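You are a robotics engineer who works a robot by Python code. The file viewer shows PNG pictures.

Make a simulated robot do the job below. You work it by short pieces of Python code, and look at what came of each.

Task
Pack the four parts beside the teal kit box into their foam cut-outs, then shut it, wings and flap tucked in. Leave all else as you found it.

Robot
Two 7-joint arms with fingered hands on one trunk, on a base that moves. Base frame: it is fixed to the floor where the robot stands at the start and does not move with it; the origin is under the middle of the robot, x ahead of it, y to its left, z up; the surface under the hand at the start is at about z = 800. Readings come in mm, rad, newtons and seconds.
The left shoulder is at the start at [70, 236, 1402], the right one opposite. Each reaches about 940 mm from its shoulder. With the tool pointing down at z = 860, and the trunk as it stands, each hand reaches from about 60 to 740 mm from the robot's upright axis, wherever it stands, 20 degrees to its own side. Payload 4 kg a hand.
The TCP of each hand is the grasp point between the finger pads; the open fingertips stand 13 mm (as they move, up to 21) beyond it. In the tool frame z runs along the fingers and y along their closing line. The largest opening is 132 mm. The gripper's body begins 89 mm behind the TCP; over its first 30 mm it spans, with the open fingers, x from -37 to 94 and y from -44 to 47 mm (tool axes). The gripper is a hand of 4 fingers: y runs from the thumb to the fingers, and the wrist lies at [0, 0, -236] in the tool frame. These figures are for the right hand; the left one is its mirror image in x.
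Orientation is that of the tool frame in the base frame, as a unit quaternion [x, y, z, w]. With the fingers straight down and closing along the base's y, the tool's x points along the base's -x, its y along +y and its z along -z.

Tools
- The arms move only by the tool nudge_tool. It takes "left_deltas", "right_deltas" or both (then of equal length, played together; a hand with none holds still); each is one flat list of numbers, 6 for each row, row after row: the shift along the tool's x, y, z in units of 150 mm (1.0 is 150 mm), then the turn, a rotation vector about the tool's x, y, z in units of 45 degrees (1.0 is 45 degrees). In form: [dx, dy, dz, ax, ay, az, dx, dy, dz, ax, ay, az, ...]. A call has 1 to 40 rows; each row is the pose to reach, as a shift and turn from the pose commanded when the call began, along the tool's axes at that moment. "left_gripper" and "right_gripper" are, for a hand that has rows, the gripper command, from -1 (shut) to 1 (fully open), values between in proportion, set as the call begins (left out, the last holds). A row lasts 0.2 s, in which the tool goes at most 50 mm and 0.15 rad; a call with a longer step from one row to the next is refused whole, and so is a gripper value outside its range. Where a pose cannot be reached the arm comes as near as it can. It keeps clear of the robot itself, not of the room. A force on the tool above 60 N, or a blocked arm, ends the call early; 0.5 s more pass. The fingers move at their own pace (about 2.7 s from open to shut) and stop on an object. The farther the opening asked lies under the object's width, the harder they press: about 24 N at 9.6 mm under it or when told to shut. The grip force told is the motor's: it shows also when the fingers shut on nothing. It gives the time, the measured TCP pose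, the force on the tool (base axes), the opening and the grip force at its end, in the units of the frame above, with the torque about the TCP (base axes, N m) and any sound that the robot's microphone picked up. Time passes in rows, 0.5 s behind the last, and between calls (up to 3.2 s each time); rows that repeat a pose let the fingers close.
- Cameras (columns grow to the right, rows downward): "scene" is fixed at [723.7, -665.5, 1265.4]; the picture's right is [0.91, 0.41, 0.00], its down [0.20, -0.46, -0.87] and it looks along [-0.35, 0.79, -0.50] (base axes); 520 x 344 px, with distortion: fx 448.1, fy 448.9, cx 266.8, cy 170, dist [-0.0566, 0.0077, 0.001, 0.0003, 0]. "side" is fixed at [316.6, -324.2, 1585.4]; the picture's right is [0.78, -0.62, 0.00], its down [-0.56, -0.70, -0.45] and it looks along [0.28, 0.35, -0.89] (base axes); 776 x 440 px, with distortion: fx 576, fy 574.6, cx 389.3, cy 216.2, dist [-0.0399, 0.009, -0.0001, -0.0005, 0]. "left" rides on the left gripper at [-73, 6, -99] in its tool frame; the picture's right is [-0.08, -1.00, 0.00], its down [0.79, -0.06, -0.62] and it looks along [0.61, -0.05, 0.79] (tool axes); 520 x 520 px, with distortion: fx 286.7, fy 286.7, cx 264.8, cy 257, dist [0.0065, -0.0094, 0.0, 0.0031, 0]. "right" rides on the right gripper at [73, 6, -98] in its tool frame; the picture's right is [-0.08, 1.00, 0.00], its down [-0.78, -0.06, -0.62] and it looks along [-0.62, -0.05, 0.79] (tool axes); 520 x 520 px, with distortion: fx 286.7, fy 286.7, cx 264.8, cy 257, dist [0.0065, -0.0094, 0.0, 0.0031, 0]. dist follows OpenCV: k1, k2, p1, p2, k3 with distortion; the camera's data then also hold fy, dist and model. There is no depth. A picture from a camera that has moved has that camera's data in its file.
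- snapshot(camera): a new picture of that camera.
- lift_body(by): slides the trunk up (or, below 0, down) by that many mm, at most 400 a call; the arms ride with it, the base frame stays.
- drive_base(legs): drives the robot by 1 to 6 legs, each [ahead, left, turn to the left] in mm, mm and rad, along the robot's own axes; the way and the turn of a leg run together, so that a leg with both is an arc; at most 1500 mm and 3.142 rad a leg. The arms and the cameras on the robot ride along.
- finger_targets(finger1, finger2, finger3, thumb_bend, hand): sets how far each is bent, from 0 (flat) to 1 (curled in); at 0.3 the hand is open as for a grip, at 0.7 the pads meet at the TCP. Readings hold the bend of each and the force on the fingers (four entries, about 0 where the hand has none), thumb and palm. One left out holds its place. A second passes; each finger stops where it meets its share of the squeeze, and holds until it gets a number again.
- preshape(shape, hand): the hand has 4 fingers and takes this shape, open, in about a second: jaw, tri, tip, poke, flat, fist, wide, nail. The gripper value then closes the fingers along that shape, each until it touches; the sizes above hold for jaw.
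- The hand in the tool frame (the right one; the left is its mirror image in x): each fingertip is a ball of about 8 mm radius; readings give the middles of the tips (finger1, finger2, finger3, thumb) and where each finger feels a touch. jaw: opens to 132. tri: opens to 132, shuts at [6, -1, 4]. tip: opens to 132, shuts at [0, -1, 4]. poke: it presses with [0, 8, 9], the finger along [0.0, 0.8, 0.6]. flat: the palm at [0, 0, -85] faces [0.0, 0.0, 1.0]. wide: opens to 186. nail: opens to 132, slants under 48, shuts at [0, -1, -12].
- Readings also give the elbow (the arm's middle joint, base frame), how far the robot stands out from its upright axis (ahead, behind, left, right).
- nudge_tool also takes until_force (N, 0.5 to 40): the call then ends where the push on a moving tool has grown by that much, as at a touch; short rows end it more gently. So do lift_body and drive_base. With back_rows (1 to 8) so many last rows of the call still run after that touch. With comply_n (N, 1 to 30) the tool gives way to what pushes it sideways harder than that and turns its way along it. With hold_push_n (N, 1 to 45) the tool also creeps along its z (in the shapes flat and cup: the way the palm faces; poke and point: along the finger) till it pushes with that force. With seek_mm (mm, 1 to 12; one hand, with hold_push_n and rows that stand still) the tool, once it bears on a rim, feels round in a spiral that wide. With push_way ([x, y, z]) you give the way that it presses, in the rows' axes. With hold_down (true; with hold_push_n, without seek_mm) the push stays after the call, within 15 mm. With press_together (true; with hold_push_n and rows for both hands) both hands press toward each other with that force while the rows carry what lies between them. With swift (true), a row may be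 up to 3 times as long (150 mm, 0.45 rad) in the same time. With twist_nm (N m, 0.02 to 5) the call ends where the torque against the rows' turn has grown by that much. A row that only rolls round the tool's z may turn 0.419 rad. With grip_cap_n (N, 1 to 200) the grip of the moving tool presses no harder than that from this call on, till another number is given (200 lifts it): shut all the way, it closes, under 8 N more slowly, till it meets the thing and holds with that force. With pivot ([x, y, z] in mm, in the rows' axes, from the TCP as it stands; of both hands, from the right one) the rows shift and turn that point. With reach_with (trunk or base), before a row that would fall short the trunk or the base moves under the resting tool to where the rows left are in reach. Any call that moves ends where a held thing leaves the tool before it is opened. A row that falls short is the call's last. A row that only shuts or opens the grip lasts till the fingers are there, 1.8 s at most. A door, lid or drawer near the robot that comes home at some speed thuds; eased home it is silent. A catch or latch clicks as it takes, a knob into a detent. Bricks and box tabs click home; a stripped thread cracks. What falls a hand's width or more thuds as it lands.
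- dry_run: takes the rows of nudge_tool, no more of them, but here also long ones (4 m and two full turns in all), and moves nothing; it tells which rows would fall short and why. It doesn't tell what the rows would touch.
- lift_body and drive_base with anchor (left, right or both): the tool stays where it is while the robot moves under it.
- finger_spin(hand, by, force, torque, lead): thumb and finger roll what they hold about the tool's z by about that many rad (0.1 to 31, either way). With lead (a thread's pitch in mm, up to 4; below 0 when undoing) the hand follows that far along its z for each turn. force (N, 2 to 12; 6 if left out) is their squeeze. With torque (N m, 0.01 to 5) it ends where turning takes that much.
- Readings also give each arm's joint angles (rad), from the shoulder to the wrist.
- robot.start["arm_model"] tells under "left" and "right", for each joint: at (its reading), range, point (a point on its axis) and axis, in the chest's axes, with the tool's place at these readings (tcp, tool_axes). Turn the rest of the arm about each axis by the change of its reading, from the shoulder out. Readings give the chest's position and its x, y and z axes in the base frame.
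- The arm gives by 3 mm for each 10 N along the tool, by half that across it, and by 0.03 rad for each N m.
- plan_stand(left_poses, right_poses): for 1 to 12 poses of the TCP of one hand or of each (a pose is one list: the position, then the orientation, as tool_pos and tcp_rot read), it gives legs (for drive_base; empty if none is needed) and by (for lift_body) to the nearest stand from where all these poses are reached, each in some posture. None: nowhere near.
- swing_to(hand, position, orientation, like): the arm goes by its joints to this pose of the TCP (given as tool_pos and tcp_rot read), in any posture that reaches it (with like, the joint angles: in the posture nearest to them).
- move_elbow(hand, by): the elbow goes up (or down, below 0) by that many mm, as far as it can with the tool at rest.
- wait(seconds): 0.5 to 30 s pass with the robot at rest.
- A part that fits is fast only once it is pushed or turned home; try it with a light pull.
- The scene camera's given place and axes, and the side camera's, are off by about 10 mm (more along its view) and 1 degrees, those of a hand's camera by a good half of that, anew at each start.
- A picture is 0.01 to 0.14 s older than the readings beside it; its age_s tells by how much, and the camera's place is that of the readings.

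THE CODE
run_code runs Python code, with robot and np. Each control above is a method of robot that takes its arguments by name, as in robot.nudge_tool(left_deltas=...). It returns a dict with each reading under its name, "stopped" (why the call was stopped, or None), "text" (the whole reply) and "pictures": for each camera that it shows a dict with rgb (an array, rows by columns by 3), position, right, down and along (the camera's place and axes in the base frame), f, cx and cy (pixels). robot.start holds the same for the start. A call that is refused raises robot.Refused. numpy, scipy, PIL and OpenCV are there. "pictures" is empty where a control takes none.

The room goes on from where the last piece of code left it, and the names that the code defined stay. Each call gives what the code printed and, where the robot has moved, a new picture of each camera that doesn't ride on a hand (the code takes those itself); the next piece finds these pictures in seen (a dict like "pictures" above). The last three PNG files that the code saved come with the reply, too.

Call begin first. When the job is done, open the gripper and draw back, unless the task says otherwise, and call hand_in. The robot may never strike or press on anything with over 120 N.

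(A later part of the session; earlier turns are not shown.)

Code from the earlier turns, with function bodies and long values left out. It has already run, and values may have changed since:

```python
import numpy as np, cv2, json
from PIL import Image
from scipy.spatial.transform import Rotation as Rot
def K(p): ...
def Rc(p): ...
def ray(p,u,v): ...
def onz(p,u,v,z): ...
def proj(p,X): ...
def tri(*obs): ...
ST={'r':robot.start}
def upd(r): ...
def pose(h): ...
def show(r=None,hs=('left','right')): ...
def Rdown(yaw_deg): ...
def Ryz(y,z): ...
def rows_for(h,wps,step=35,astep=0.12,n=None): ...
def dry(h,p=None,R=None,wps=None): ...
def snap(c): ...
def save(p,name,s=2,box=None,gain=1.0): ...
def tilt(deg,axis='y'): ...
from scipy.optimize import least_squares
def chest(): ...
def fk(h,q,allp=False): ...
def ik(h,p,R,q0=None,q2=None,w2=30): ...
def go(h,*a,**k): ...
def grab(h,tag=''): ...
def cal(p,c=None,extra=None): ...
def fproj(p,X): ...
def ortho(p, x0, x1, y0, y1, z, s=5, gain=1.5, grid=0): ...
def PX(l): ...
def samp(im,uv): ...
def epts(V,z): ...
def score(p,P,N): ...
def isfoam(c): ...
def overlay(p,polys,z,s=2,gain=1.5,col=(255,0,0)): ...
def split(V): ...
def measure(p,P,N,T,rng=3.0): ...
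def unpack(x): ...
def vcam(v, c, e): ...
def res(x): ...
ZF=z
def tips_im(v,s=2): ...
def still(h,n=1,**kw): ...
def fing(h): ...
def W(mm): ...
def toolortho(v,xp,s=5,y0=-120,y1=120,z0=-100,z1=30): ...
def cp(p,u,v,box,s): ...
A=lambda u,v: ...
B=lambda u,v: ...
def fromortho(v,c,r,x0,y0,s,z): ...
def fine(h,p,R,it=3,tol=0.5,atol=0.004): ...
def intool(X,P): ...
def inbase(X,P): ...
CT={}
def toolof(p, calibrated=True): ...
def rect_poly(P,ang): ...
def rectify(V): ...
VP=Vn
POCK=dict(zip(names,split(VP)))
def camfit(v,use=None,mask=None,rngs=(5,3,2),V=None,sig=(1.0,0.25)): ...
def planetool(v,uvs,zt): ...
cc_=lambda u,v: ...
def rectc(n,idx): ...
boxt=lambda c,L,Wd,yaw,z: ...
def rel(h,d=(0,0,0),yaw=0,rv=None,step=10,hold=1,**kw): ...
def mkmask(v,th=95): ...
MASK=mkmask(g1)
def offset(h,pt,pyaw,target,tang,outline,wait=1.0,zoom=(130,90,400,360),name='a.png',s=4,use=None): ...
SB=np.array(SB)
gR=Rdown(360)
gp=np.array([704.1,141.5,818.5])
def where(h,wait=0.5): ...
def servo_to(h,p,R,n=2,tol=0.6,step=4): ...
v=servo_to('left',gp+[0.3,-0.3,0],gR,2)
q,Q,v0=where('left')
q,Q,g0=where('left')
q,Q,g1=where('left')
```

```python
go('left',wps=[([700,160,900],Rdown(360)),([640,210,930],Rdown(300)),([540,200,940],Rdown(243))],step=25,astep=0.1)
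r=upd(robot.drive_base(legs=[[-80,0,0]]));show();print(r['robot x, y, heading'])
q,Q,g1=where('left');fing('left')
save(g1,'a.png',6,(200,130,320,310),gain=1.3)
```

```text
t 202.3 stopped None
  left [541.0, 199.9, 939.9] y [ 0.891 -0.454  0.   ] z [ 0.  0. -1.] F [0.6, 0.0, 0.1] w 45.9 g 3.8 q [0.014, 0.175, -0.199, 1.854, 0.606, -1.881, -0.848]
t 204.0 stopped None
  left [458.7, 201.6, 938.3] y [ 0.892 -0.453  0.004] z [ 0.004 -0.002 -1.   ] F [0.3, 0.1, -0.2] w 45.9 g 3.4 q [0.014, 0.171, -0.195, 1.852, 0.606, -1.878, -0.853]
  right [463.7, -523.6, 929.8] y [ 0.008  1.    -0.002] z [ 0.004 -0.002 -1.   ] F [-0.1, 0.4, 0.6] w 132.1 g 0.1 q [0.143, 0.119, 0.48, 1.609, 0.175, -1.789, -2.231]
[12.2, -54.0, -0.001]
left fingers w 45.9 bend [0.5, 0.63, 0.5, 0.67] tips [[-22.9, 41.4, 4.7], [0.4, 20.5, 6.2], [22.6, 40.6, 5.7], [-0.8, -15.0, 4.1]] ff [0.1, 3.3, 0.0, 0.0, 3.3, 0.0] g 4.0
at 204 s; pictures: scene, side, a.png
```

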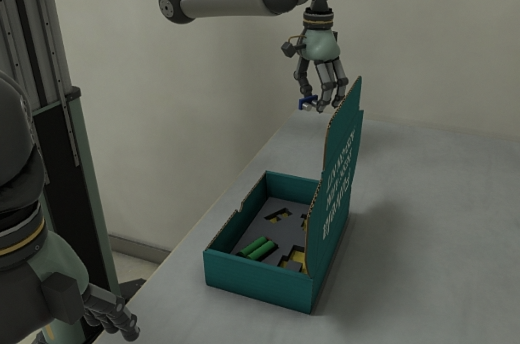

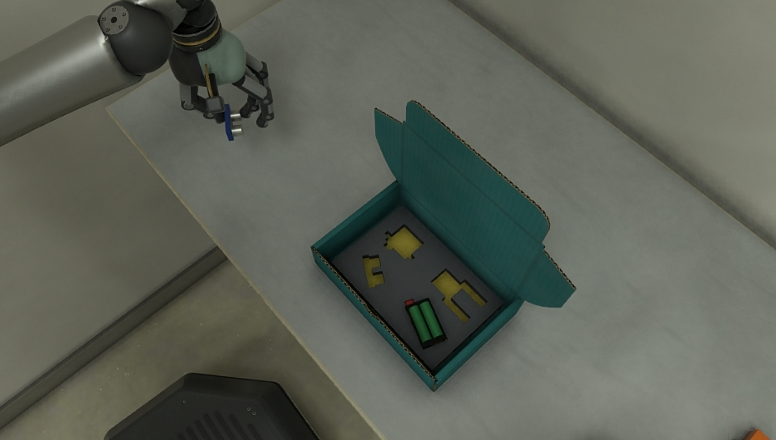

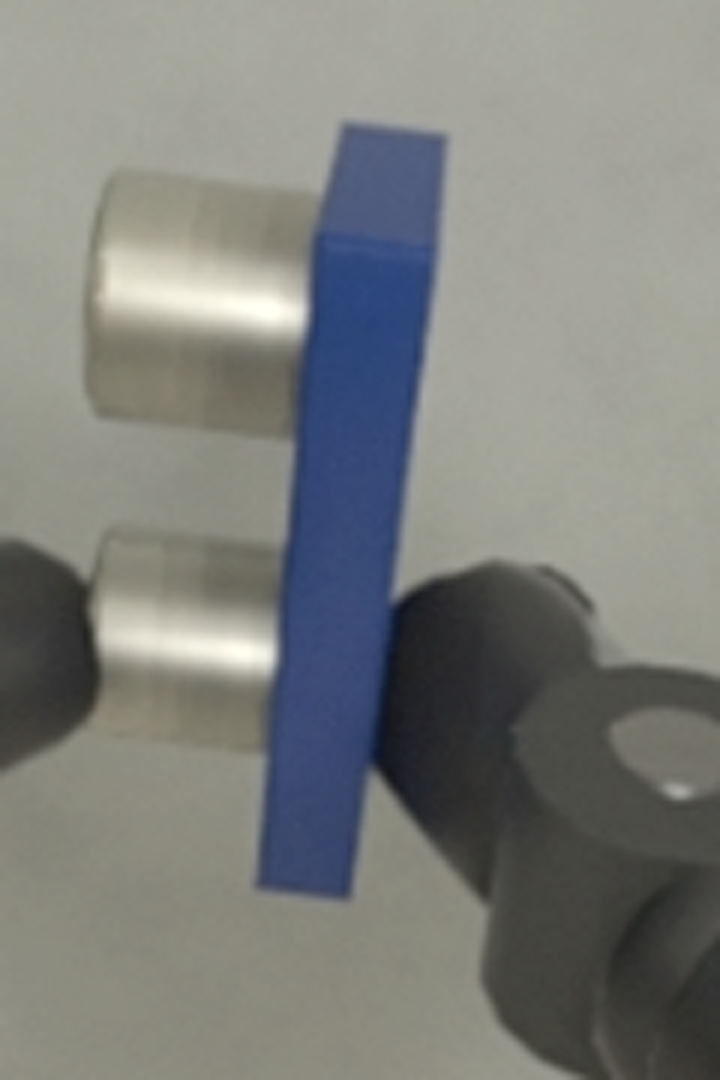

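```python
def fitpart(v,model,uvs,x0,sig):
    p=cal(v);P=toolof(p)
    def f(x):
        X=inbase(Rot.from_rotvec(np.radians(x[3:])).apply(model)+x[:3],P)
        return np.r_[((fproj(p,X)-uvs)/0.4).ravel(),(x-x0)/sig]
    s=least_squares(f,x0);print('part',s.x.round(2),'res px',(s.fun[:-6]*0.4).round(2));return s.x[:3],Rot.from_rotvec(np.radians(s.x[3:]))
def uncrop(l,o,s): return (np.array(l,float)+.5)/s-.5+np.array(o)
mod=np.array([[-23.85,7,0],[-23.85,0,0],[-23.85,7,-22.5],[-23.85,0,-22.5],[23.85,7,-22.5],[23.85,0,-22.5]])
pt,pR=fitpart(g1,mod,uncrop([(343,122),(448,133),(315,234),(437,245),(255,888),(351,899)],(200,130),6),np.array([-13,-7,19.5,0,0,0.]),np.array([5,5,0.7,4,2,5]))
def offset(h,pt,pR,target,tR,outline,wait=1.0,zoom=(130,90,400,360),name='a.png',s=4,use=None):
    if wait: upd(robot.wait(seconds=wait))
    v=grab(h,'place');p=camfit(v,use=use,mask=MASK);P=toolof(p)
    X=inbase(pt,P);rv=(tR*(P[1]*pR).inv()).as_rotvec()
    e=np.r_[target-X[:2],X[2]-ZF];print('need dx,dy',e[:2].round(2),'height',e[2].round(1),'turn deg',np.degrees(rv).round(2),'read',pose(h)[0],'F',ST['r'][h+'_force'])
    im=overlay(p,split(VP),ZF,s)
    for O in outline:
        uv=(fproj(p,inbase(pR.apply(O)+pt,P))+.5)*s-.5;cv2.polylines(im,[np.round(uv*16).astype(np.int32)],True,(0,255,255),1,cv2.LINE_AA,4)
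    Image.fromarray(im[zoom[1]*s:zoom[3]*s,zoom[0]*s:zoom[2]*s]).save(name)
    return e,rv
def correct(h,pt,e,rv,height,step=3,**kw):
    # shift the part's origin by e and turn about it
    p,R=pose(h);X=inbase(pt,(p,R));Rn=Rot.from_rotvec(rv)*R
    return go(h,X+np.r_[e[:2],height-e[2]]-Rn.apply(pt),Rn,step=step,hold=1,quiet=True,**kw)
tR=Rdown(242.6);ptg=POCK['sens'][[0,1]].mean(0)+1.45*tR.apply([0,1,0])[:2];print(ptg)
OUT=[np.array([[-23.85,0,0],[23.85,0,0],[23.85,7,0],[20.6,7,0],[20.6,20.5,0],[5.2,20.5,0],[5.2,7,0],[-5.2,7,0],[-5.2,20.5,0],[-20.6,20.5,0],[-20.6,7,0],[-23.85,7,0]]),mod[[2,3,5,4]]]
MASK=mkmask(g1,75);mm=np.zeros((520,520),np.uint8);mm[145:285,208:280]=1;MASK|=mm>0
Rp=tR*pR.inv();tgt=np.r_[ptg,824]-Rp.apply(pt);print(tgt,Rp.apply([0,0,1]))
go('left',[460,100,940],Rp)
r=upd(robot.drive_base(legs=[[0,-130,0]]));print(r['robot x, y, heading'])
go('left',wps=[(tgt+[0,0,75],Rp),(tgt+[0,0,30],Rp)],step=15)
e,rv=offset('left',pt,pR,ptg,tR,OUT,use=['sens','servo','fork'])
```

```text
part [-10.11  -8.3   19.65   3.08   2.47   2.06] res px [-0.03 -0.25 -0.07  0.19 -0.24 -0.38  0.23  0.45 -0.01 -0.06  0.13  0.05]
[484.795 -68.823]
[496.057 -62.006 843.601] [ 0.029 -0.063 -0.998]
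t 206.0 stopped None
  left [459.6, 99.8, 939.1] y [ 0.903 -0.428  0.05 ] z [ 0.027 -0.061 -0.998] F [-0.4, 0.4, 0.0] w 45.9 g 3.4 q [0.035, 0.106, -0.387, 1.855, 0.616, -1.845, -0.648]
[9.6, -184.6, -0.004]
t 209.8 stopped None
  left [497.3, -61.3, 872.9] y [ 0.904 -0.425  0.054] z [ 0.029 -0.064 -0.997] F [0.1, -0.6, -0.9] w 45.9 g 3.3 q [0.101, -0.061, -0.307, 1.543, 0.571, -1.616, -0.695]
camfit [ 0.01  0.38  0.57 -0.09 -0.05  0.04] n 56 inl 51
need dx,dy [-1.44 -1.36] height 30.3 turn deg [ 0.08  0.02 -0.03] read [497.  -61.2 873. ] F [-0.7, 0.9, -0.3]
at 211 s; pictures: scene, side, a.png
```

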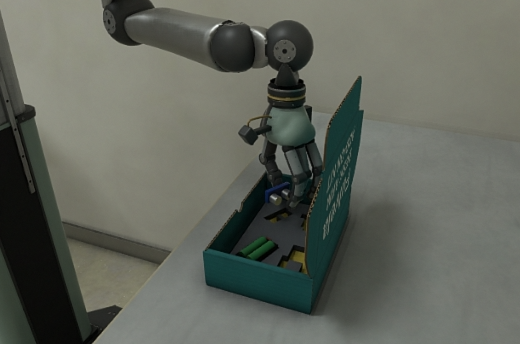

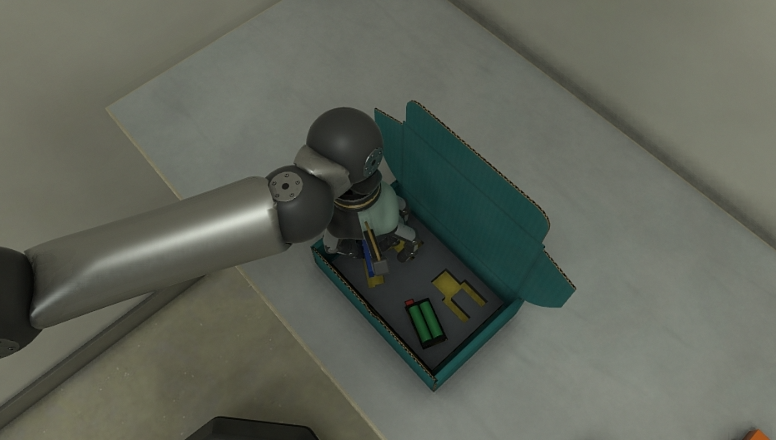

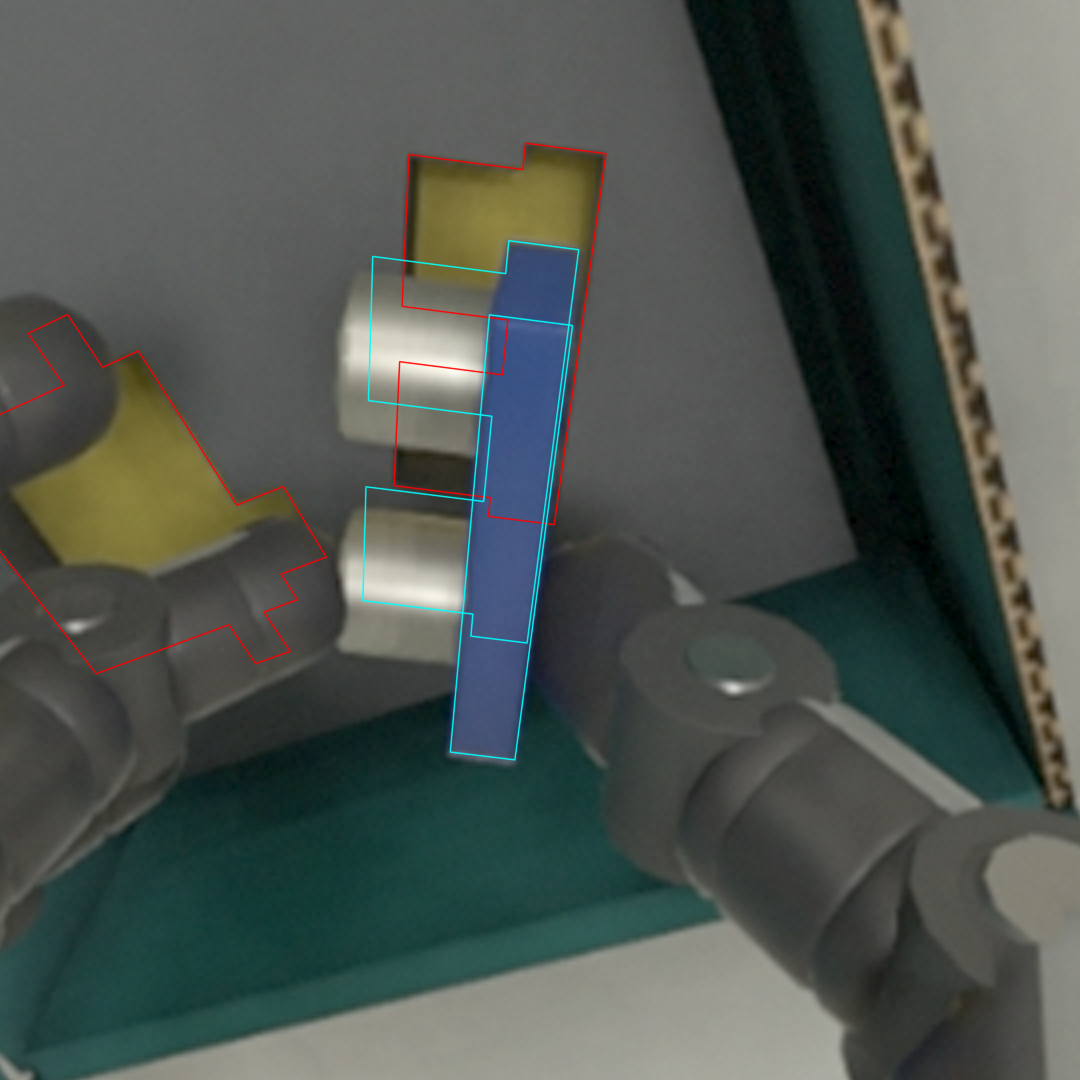

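```python
uvs=uncrop([(343,122),(448,133),(315,234),(437,245),(255,888),(351,899)],(200,130),6)
p=cal(g1);P=toolof(p)
def mk(H,L): return np.array([[-L,7,0],[-L,0,0],[-L,7,-H],[-L,0,-H],[L,7,-H],[L,0,-H]])
def f(x):
    X=inbase(Rot.from_rotvec(np.radians(x[3:6])).apply(mk(x[6],x[7]))+x[:3],P)
    return np.r_[((fproj(p,X)-uvs)/0.3).ravel(),(x-np.array([-12,-7,19.5,0,0,0,22.5,23.8]))/np.array([5,5,0.7,4,0.5,5,2,0.25])]
s=least_squares(f,np.array([-12,-7,19.5,0,0,0,22.5,23.8]));print(s.x,s.fun.round(1))
# the same from the picture on the table
uv0=uncrop([(285,117),(335,119),(280,171),(339,174),(259,471),(304,474)],(160,110),2.8)
T=planetool(v0,uv0[2:],-3.0);print(T);print(planetool(v0,uv0[:2],19.5),planetool(v0,uv0[:2],17.5))
print(planetool(g1,uvs[2:],-3.0),planetool(g1,uvs[:2],19.5))
```

```text
[-10.043  -8.267  18.97    3.154   1.197   2.056  21.081  24.316] [-0.4 -1.1  0.1  0.4 -0.7 -0.9  0.7  1.9  0.4 -0.5  0.1 -0.2  0.4 -0.3 -0.8  0.8  2.4  0.4 -0.7  2.1]
[[-35.112  -3.657  -3.   ]
 [-35.27  -10.626  -3.   ]
 [ 12.723  -3.595  -3.   ]
 [ 12.813 -10.584  -3.   ]]
[[-34.11   -4.112  19.5  ]
 [-34.357 -11.15   19.5  ]] [[-34.759  -4.084  17.5  ]
 [-35.002 -10.999  17.5  ]]
[[-35.655  -1.121  -3.   ]
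 [-35.539  -7.835  -3.   ]
 [ 12.878   0.77   -3.   ]
 [ 13.419  -6.2    -3.   ]] [[-34.569  -2.224  19.5  ]
 [-34.374  -9.141  19.5  ]]
at 211 s; pictures: none, as the robot has not moved
```

```python
x0=np.array([-12,-7,17.8,0,0.5,0,21,23.8]);sg=np.array([5,5,1,4,0.3,5,2,0.1])
def f(x):
    X=inbase(Rot.from_rotvec(np.radians(x[3:6])).apply(mk(x[6],x[7]))+x[:3],P)
    return np.r_[((fproj(p,X)-uvs)/0.4).ravel(),(x-x0)/sg]
s=least_squares(f,x0);print(s.x,s.fun.round(1))
pt=s.x[:3];pR=Rot.from_rotvec(np.radians(s.x[3:6]));OUT[1]=mk(s.x[6],s.x[7])[[2,3,5,4]]
e,rv=offset('left',pt,pR,ptg,tR,OUT,use=['sens','servo','fork'],wait=0)
correct('left',pt,e,rv,8,step=5,until_force=3)
e,rv=offset('left',pt,pR,ptg,tR,OUT,use=['sens','servo','fork'])
correct('left',pt,e,rv,3.5,step=2,until_force=3)
e,rv=offset('left',pt,pR,ptg,tR,OUT,use=['sens','servo','fork']);fing('left')
```

```text
[-11.236  -8.215  16.738   3.14    0.928   2.058  20.541  23.894] [-0.8 -1.   0.5  0.3 -1.1 -0.4  1.   1.8 -0.1 -0.7  0.5 -0.4  0.2 -0.2 -1.1  0.8  1.4  0.4 -0.2  0.9]
camfit [-0.01  0.36  0.57 -0.08 -0.06  0.04] n 56 inl 50
need dx,dy [-0.95 -0.49] height 33.3 turn deg [ 1.43 -0.72  0.  ] read [497.  -61.2 873. ] F [-0.7, 0.9, -0.3]
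camfit [ 0.13  0.26  1.3  -0.21  0.    0.04] n 33 inl 31
need dx,dy [-0.15 -0.53] height 7.8 turn deg [0.25 0.18 0.03] read [494.5 -61.8 847.3] F [0.5, -0.5, 0.3]
camfit [ 0.69  0.55  1.16 -0.09 -0.08  0.25] n 25 inl 22
need dx,dy [0.26 0.34] height 2.7 turn deg [-0.38 -0.06 -0.08] read [495.  -62.9 842.7] F [-0.4, -0.9, 0.4]
left fingers w 45.9 bend [0.5, 0.63, 0.5, 0.67] tips [[-22.9, 41.4, 4.7], [0.4, 20.5, 6.2], [22.6, 40.6, 5.7], [-0.8, -15.0, 4.1]] ff [0.1, 3.2, 0.0, 0.0, 3.3, 0.1] g 3.7
at 216 s; pictures: scene, side, a.png
```

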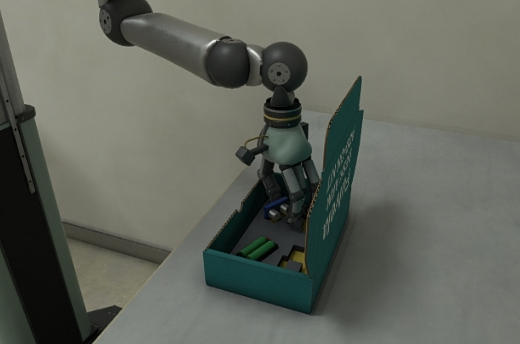

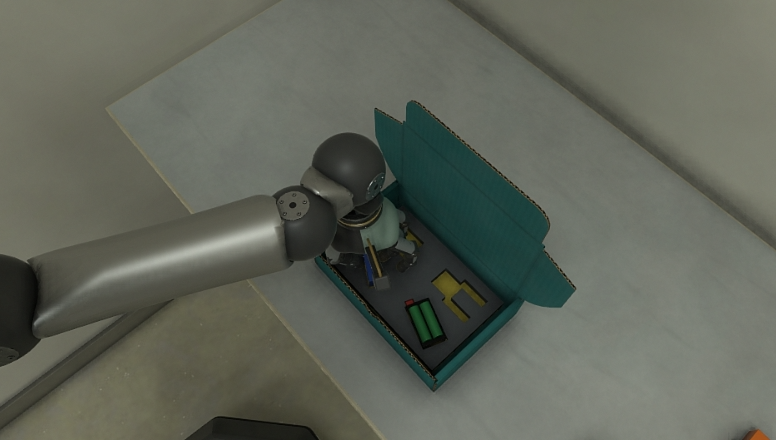

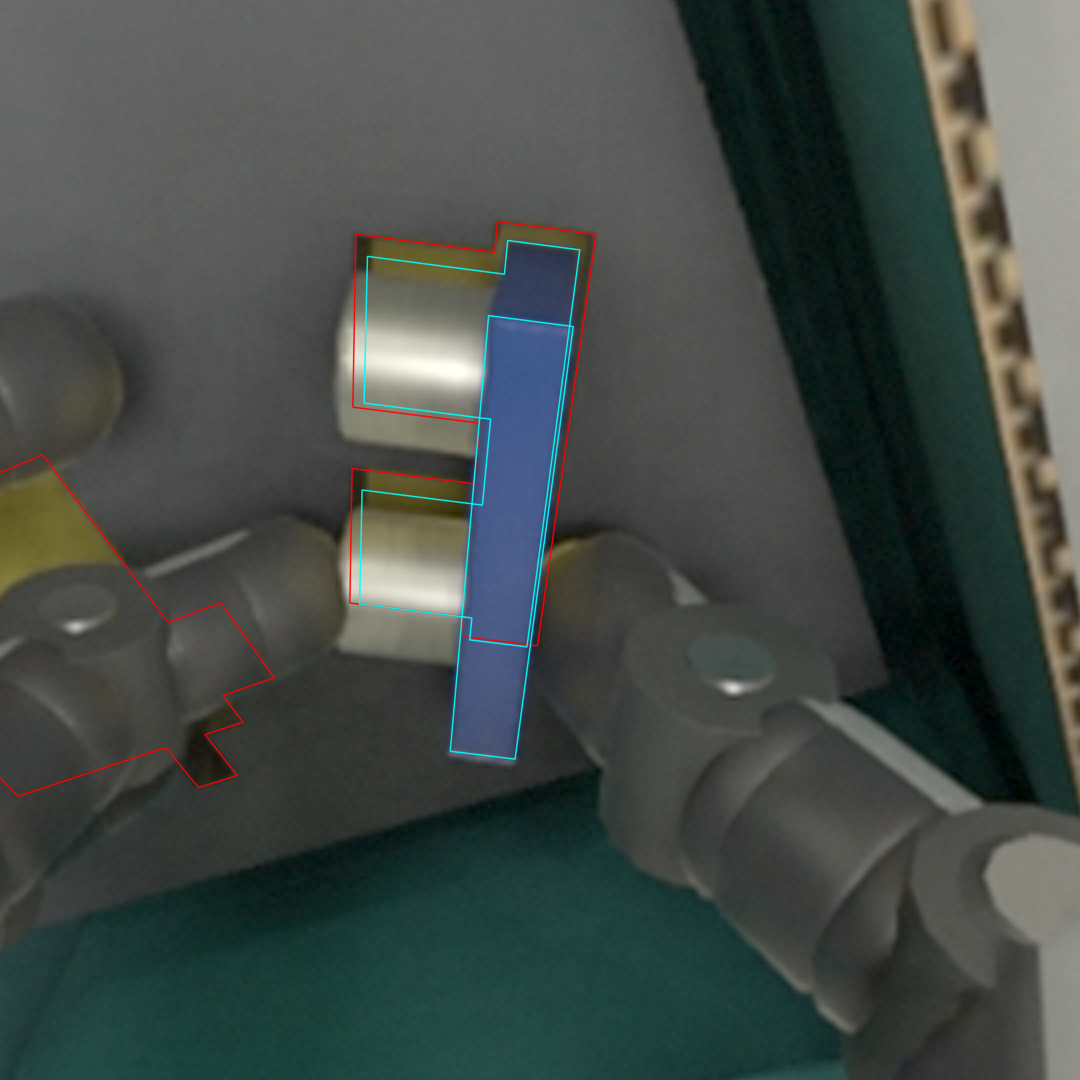

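```python
rel('left',[0.2,0.2,-6],step=1,until_force=2.5)
e,rv=offset('left',pt,pR,ptg,tR,OUT,use=['sens','servo','fork']);fing('left')
```

```text
t 217.9 stopped stopped in row 8 (left hand): the force on the tool changed by as much as was asked; the commanded pose now lies on the row's line, as far along as the tool got
  left [496.2, -61.9, 837.7] y [ 0.904 -0.424  0.052] z [ 0.042 -0.033 -0.999] F [-0.9, 0.4, 0.7] w 45.6 g 3.6 q [0.093, -0.086, -0.297, 1.449, 0.553, -1.501, -0.688]
  !! stopped in row 8 (left hand): the force on the tool changed by as much as was asked; the commanded pose now lies on the row's line, as far along as the tool got
camfit [ 0.    0.86  0.2  -0.03 -0.01  0.19] n 22 inl 21
need dx,dy [-0.09 -0.02] height -1.3 turn deg [-0.45 -0.02 -0.11] read [496.1 -61.9 837.7] F [-0.1, -0.3, -0.1]
left fingers w 45.6 bend [0.5, 0.63, 0.5, 0.67] tips [[-22.9, 41.4, 4.7], [0.4, 20.5, 6.2], [22.6, 40.6, 5.7], [-0.8, -15.0, 4.1]] ff [0.0, 3.3, 0.0, 0.0, 3.4, 0.0] g 3.3
at 219 s; pictures: scene, side, a.png
```

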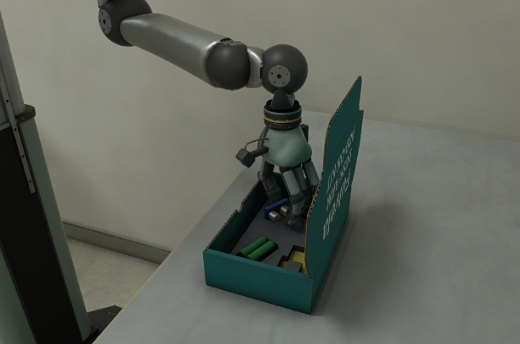

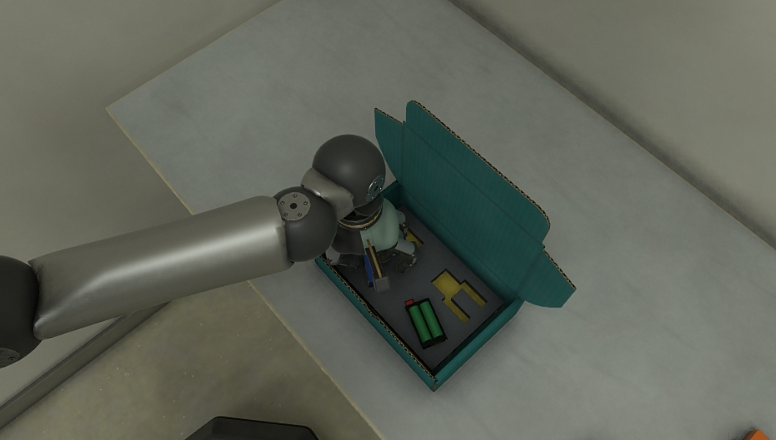

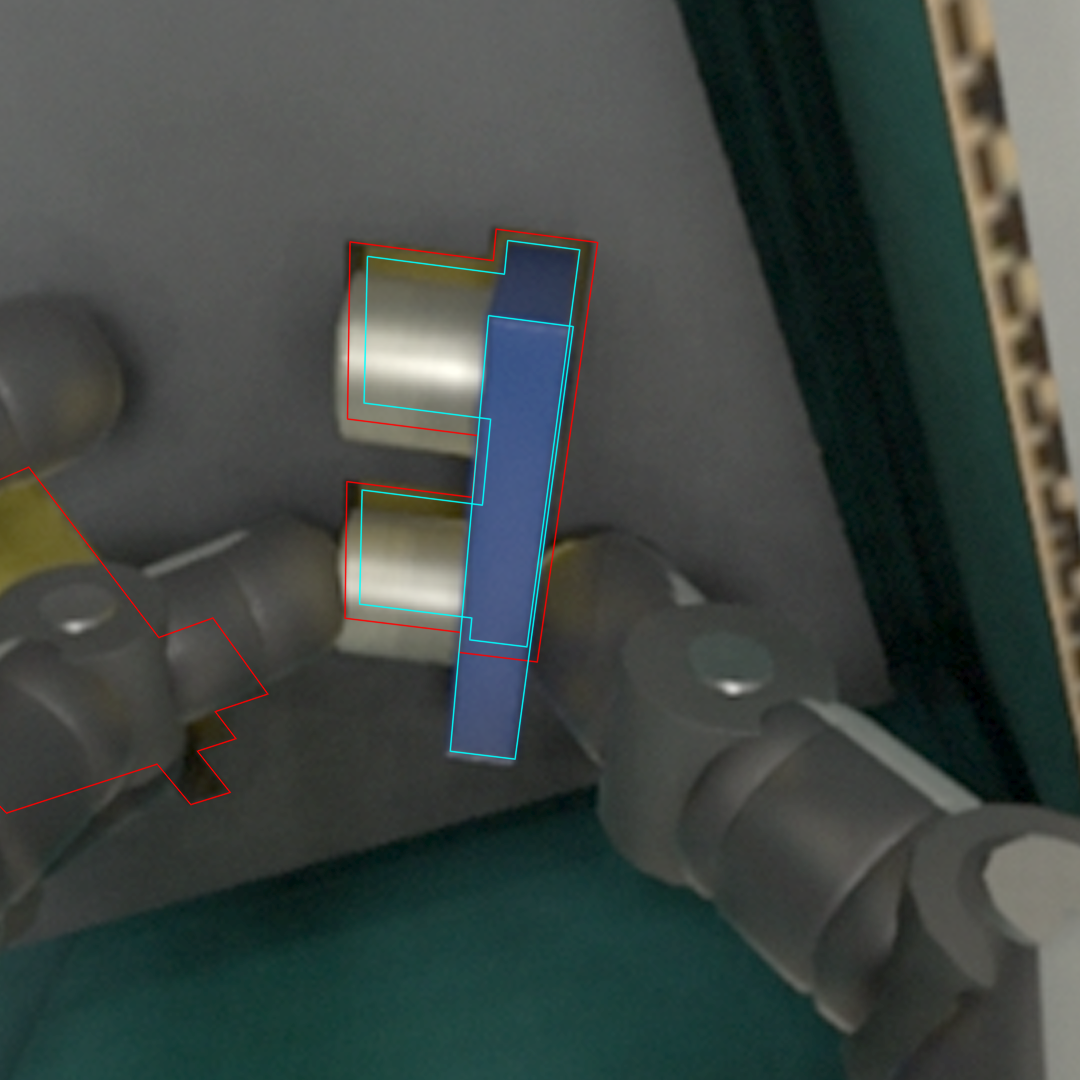

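```python
r=upd(robot.finger_targets(hand='left',finger2=0.60,thumb_bend=0.645));fing('left');show(hs=('left',))
v=grab('left','rel')
rel('left',[1,0,15],step=4)
rel('left',[0,0,45],step=20)
v2=grab('left','chk');p=camfit(v2,use=['servo','fork'],mask=None)
save(v,'a.png',4,(130,90,400,360),gain=1.5)
Image.fromarray(overlay(p,split(VP),ZF,5)[300:1300,700:1700]).save('b.png')
save(snap('scene'),'c.png',6,(195,160,340,320),gain=1.7)
```

```text
left fingers w 50.2 bend [0.5, 0.6, 0.5, 0.63] tips [[-22.9, 41.4, 4.7], [-0.2, 23.7, 4.8], [22.6, 40.6, 5.7], [0.2, -20.1, 3.1]] ff [0.0, 0.0, 0.0, 0.0, 0.0, 0.0] g 0.2
t 219.7 stopped None
  left [496.1, -61.9, 837.7] y [ 0.904 -0.424  0.052] z [ 0.042 -0.033 -0.999] F [-0.4, -0.4, -0.6] w 50.2 g 0.2 q [0.093, -0.086, -0.295, 1.449, 0.552, -1.501, -0.688]
camfit [-0.31  1.03  0.05  0.    0.01  0.26] n 87 inl 71
at 223 s; pictures: scene, side, a.png, b.png, c.png
```

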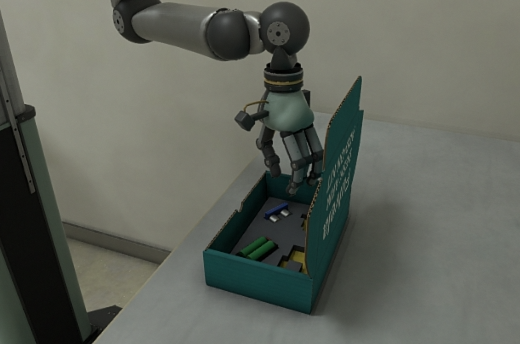

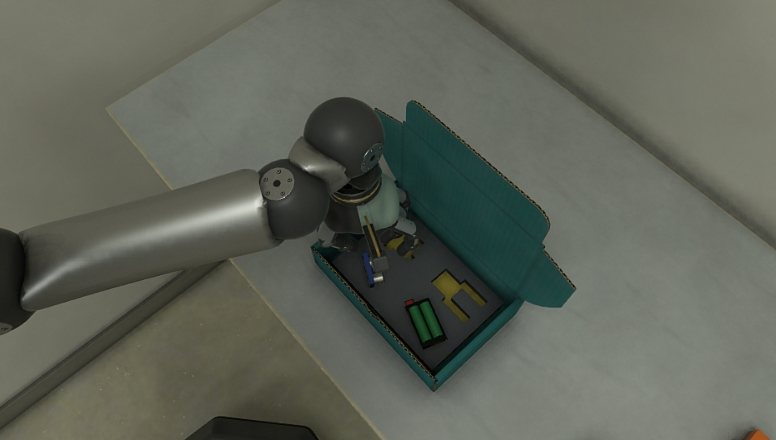

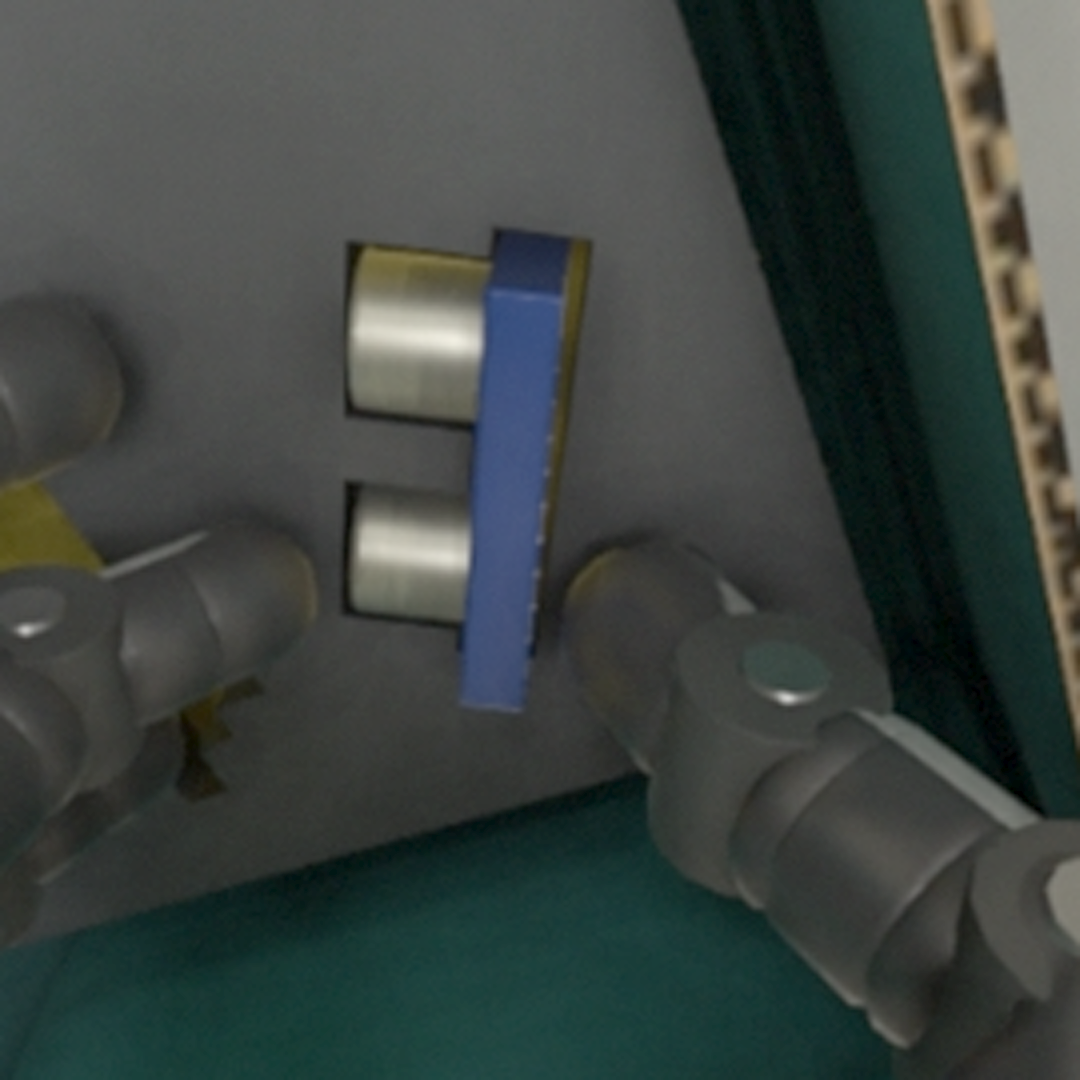

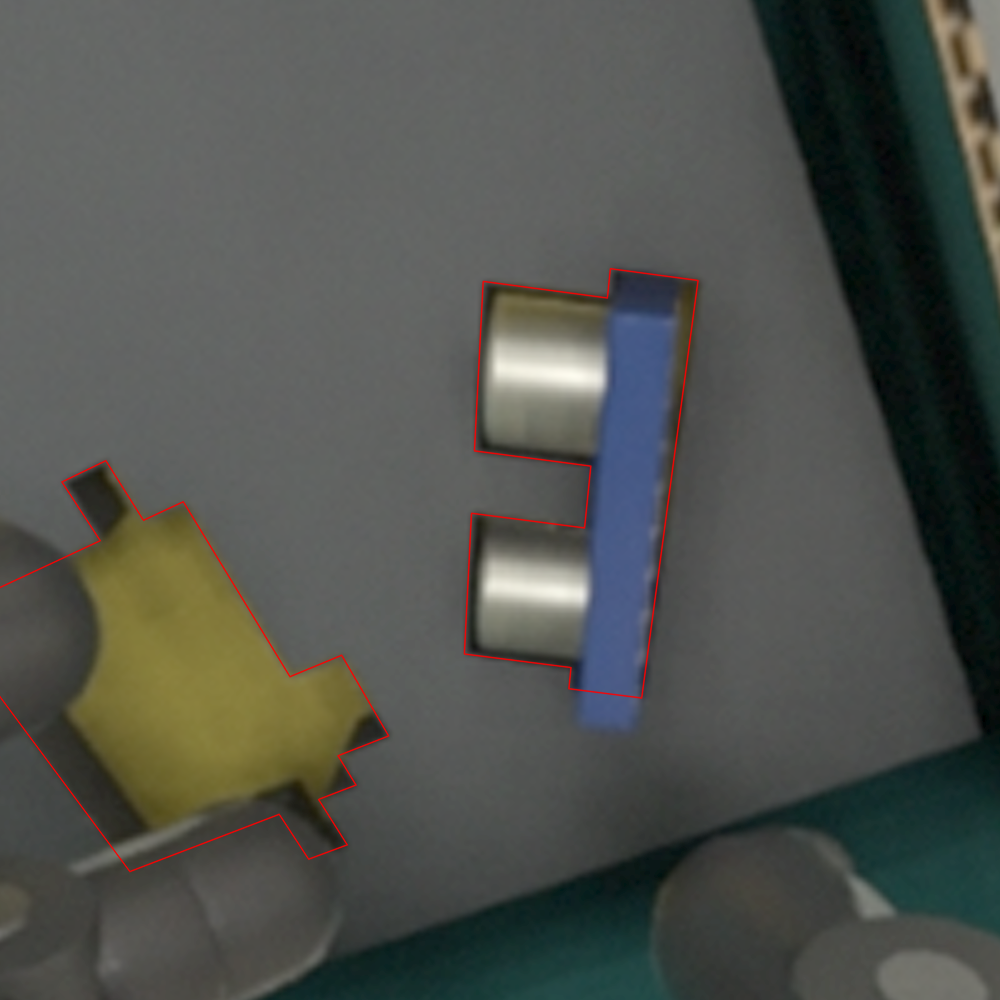

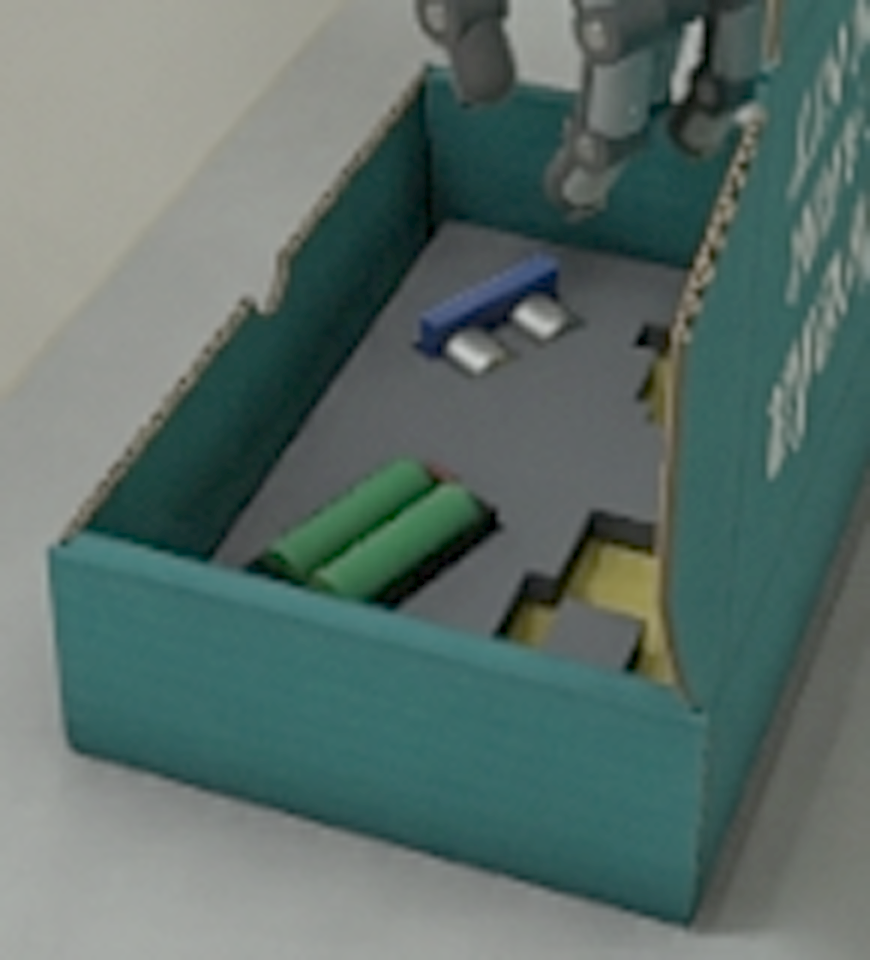

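```python
upd(robot.preshape(shape='jaw',hand='left'));
go('left',wps=[([470,-50,950],None),([430,-20,990],tilt(-20)*Rdown(190))]);q,Q,l1=where('left')
go('left',[430,-120,1000],tilt(-25)*Rdown(180));q,Q,l2=where('left')
go('left',[450,120,990],tilt(-20)*Rdown(140));q,Q,l3=where('left')
save(np.hstack([l1['rgb'],l2['rgb'],l3['rgb']]),'a.png',1,gain=1.3)
```

```text
t 226.6 stopped None
  left [433.0, -20.4, 989.4] y [ 0.164 -0.985  0.057] z [ 0.342  0.002 -0.94 ] F [0.3, -0.1, 0.5] w 131.9 g 0.1 q [-0.168, 0.328, -0.48, 2.217, 0.351, -1.616, -1.169]
t 228.3 stopped None
  left [427.6, -118.3, 998.5] y [ 0.004 -1.    -0.001] z [ 0.42   0.003 -0.908] F [0.4, 0.3, 0.3] w 131.9 g 0.0 q [0.164, 0.461, -0.977, 2.171, 0.204, -1.646, -0.721]
t 230.7 stopped None
  left [454.0, 116.8, 991.2] y [-0.609 -0.762 -0.221] z [ 0.348 -0.006 -0.938] F [0.4, 0.9, -0.6] w 131.9 g 0.1 q [-0.18, -0.201, 0.312, 2.185, -0.03, -1.616, -2.611]
at 231 s; pictures: scene, side, a.png
```

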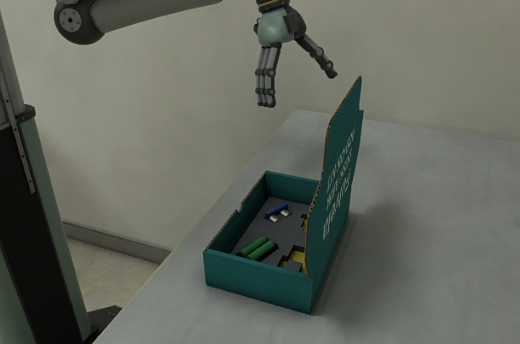

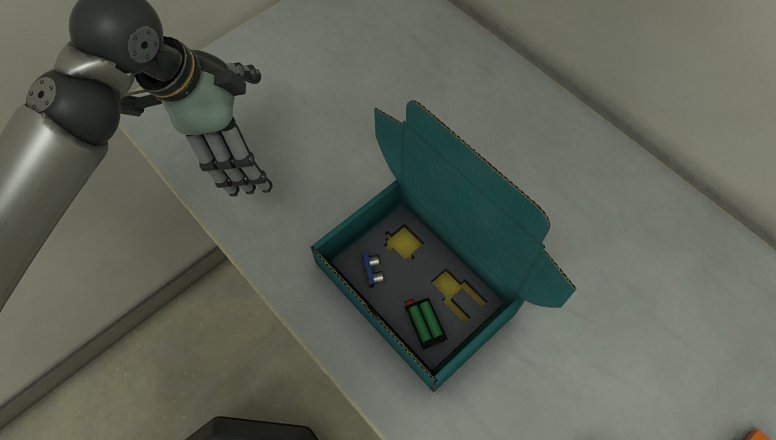

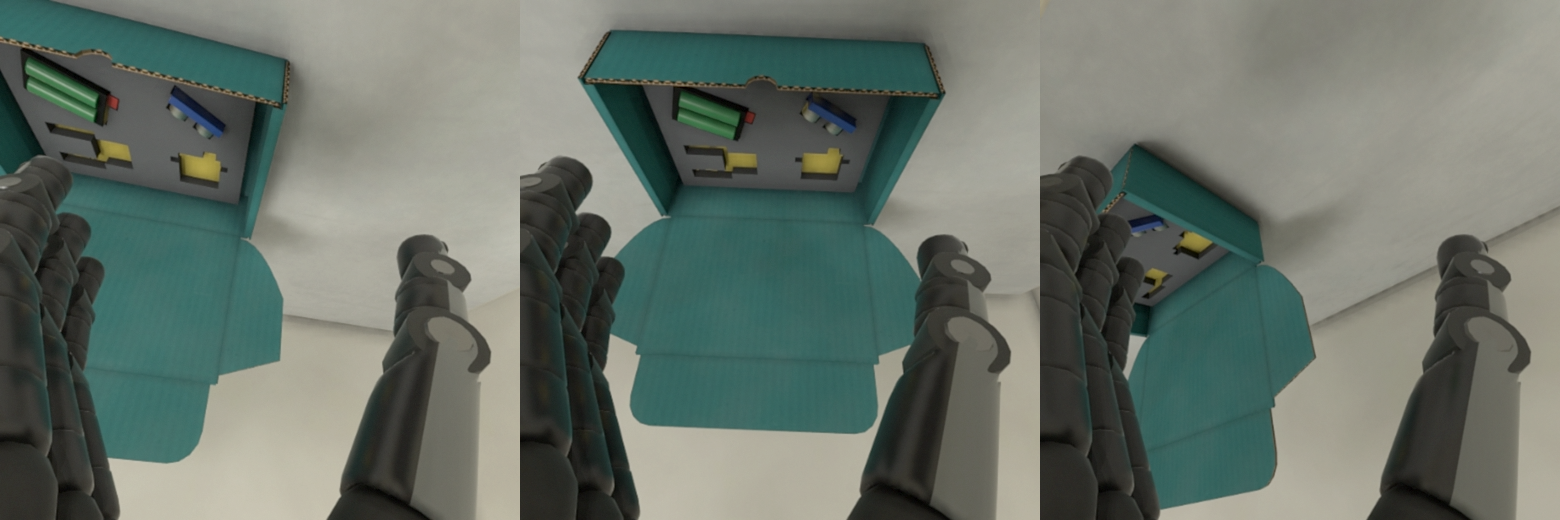

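```python
a=np.radians(2.7);BXR=Rot.from_euler('z',a);BXO=np.array([606.5,-122.0,0])  # box frame: x back, y left, origin under the hinge middle
def tb(X): return BXR.inv().apply(np.array(X,float)-BXO)
def fb(X): return BXR.apply(np.array(X,float))+BXO
def lidortho(p,xb,s=3,y0=-200,y1=200,z0=850,z1=1090):
    ys=y0+np.arange(int((y1-y0)*s))/s;zs=z1-np.arange(int((z1-z0)*s))/s
    T=np.stack(np.broadcast_arrays(float(xb),ys[None,:],zs[:,None]),-1);X=T@BXR.as_matrix().T+BXO
    uv=fproj(p,X).astype(np.float32);im=cv2.remap(p['rgb'],uv[...,0],uv[...,1],cv2.INTER_CUBIC);im=np.clip(255*(im/255.)**(1/1.3),0,255).astype(np.uint8)
    for y in range(y0,y1,20): cv2.putText(im,str(y),((y-y0)*s,12),0,.35,(255,0,0));cv2.line(im,((y-y0)*s,0),((y-y0)*s,20),(255,0,0))
    for z in range(z0+10,z1,20): cv2.putText(im,str(z),(2,(z1-z)*s),0,.35,(255,0,0));cv2.line(im,(0,(z1-z)*s),(30,(z1-z)*s),(255,0,0))
    return im
L1c,L2c,L3c=cal(l1),cal(l2),cal(l3)
print('wing tip top',tb(tri((L1c,280,361),(L3c,1314-1040,357))[0]),tri((L1c,280,361),(L3c,1314-1040,357))[1])
print('wing shoulder',tb(tri((L1c,283,300),(L3c,1301-1040,296))[0]))
print('lid corner',tb(tri((L1c,217,384),(L2c,879-520,363),(L3c,1274-1040,407))[0]))
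print('wing root top',tb(tri((L1c,219,375),(L2c,879-520,355),(L3c,1273-1040,397))[0]))
print('wall corners',tb([[439.6,-5.6,865],[451.4,-254.9,862.5],[612.8,-246.7,863],[600.3,2.6,863.5],[446.9,-139.4,866],[446.2,-118.6,864.7],[592,-19.2,825.6]]))
Image.fromarray(np.vstack([lidortho(L2c,-3),lidortho(L1c,-3)])).save('a.png')
D2=seen['side'];S2=seen['scene']
```

```text
wing tip top [ -2.193 165.787 993.5  ] [0.6, 0.6]
wing shoulder [ -1.28  166.045 932.7  ]
lid corner [  -2.088  112.824 1019.5  ]
wing root top [  -2.459  113.442 1012.   ]
wall corners [[-161.232  124.133  865.   ]
 [-161.188 -125.446  862.5  ]
 [   0.419 -124.858  863.   ]
 [  -0.324  124.754  863.5  ]
 [-160.242   -9.862  866.   ]
 [-159.962   10.947  864.7  ]
 [  -9.641  103.369  825.6  ]]
at 231 s; pictures: a.png
```

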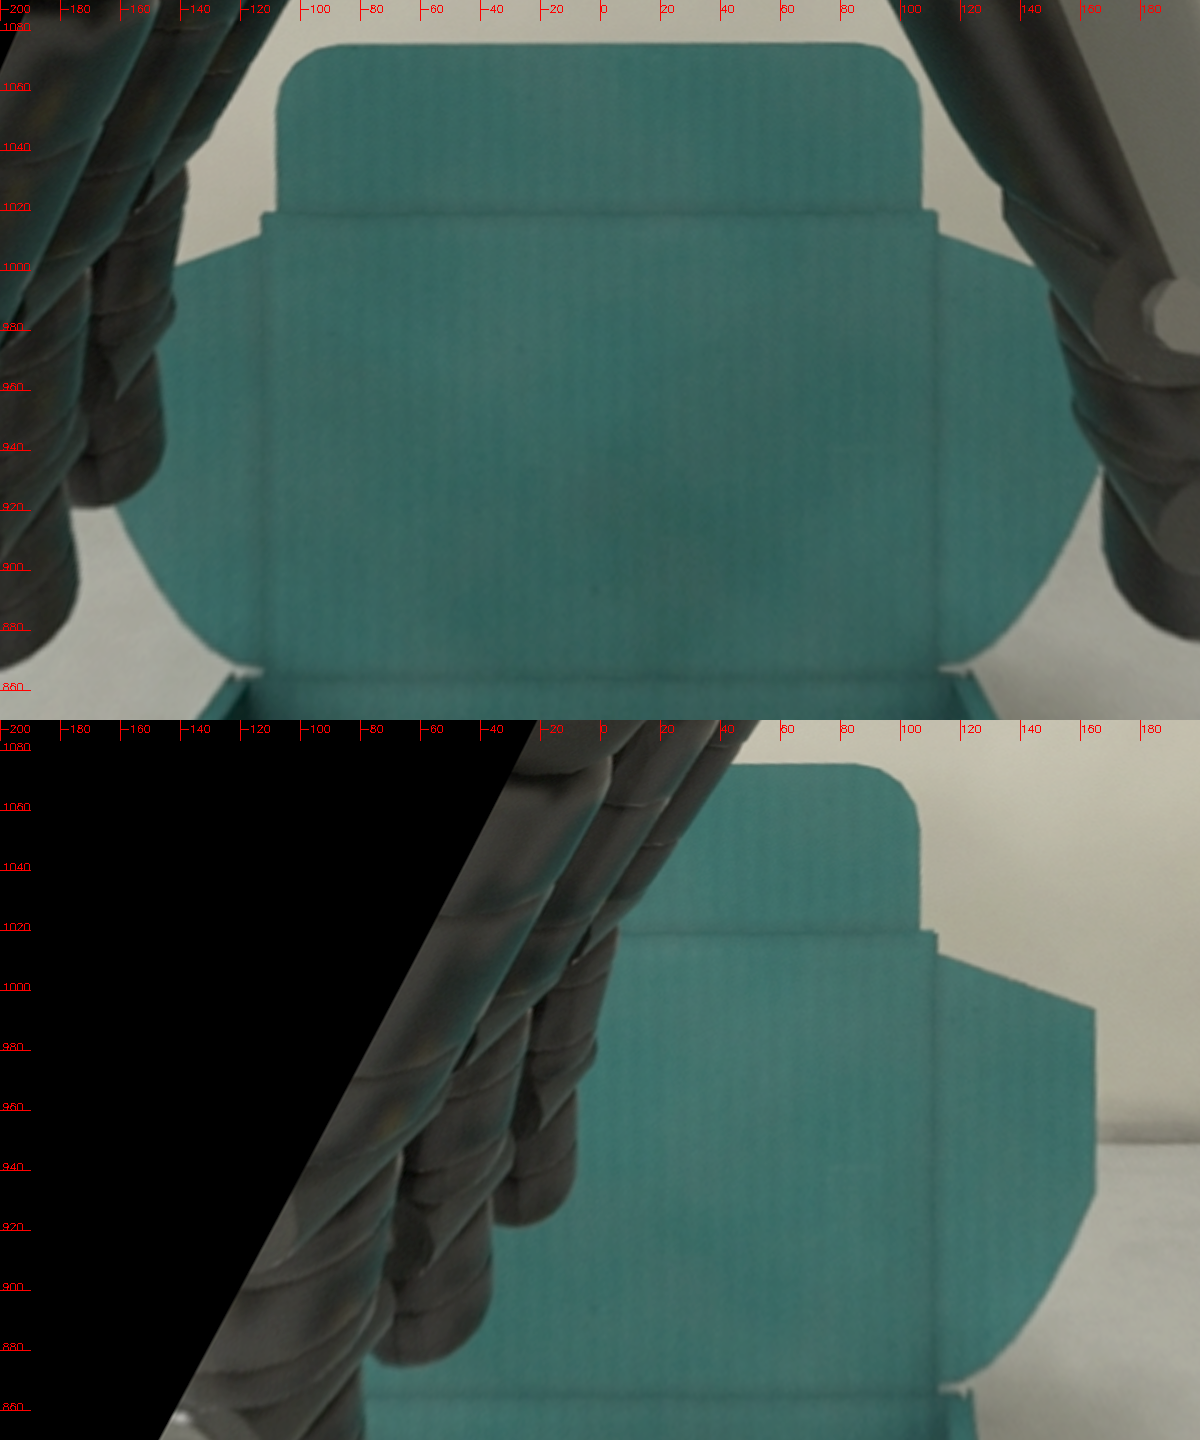

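```python
go('left',[430,0,960],Rdown(200))
p,R=pose('right');go('right',[400,-560,960],Rdown(0))
r=upd(robot.drive_base(legs=[[0,-320,0]]));show();print(r['robot x, y, heading'],r['text'].split('\n')[-3:])
```

```text
t 233.6 stopped None
  left [428.3, 3.1, 960.4] y [ 0.339 -0.941 -0.002] z [-0.002  0.002 -1.   ] F [-0.3, 0.9, -0.8] w 131.9 g 0.1 q [-0.049, 0.133, -0.288, 1.997, 0.321, -1.93, -1.225]
t 235.5 stopped None
  right [401.1, -558.1, 958.8] y [-0.     1.     0.002] z [ 0.004  0.002 -1.   ] F [0.8, -0.6, -0.3] w 132.1 g 0.0 q [-0.094, 0.028, 0.333, 1.997, 0.178, -1.918, -2.073]
t 238.2 stopped None
  left [426.2, -318.7, 961.2] y [ 0.339 -0.941 -0.005] z [-0.005  0.003 -1.   ] F [-0.4, -0.3, 0.2] w 131.9 g 0.1 q [-0.047, 0.133, -0.286, 1.997, 0.319, -1.93, -1.229]
  right [399.4, -879.7, 959.5] y [0. 1. 0.] z [ 0.  0. -1.] F [0.2, 0.0, -0.4] w 132.1 g 0.0 q [-0.096, 0.031, 0.33, 1.998, 0.178, -1.92, -2.068]
[9.4, -501.9, -0.001] ['stands out: [477.0, 288.0, 335.0, 463.0]', 'chest position: [8.5, -502.6, 1453.2]', 'chest axes: [[1.0, -0.0045, -0.0019], [0.0045, 1.0, 0.0007], [0.0019, -0.0007, 1.0]]']
at 238 s; pictures: scene, side
```

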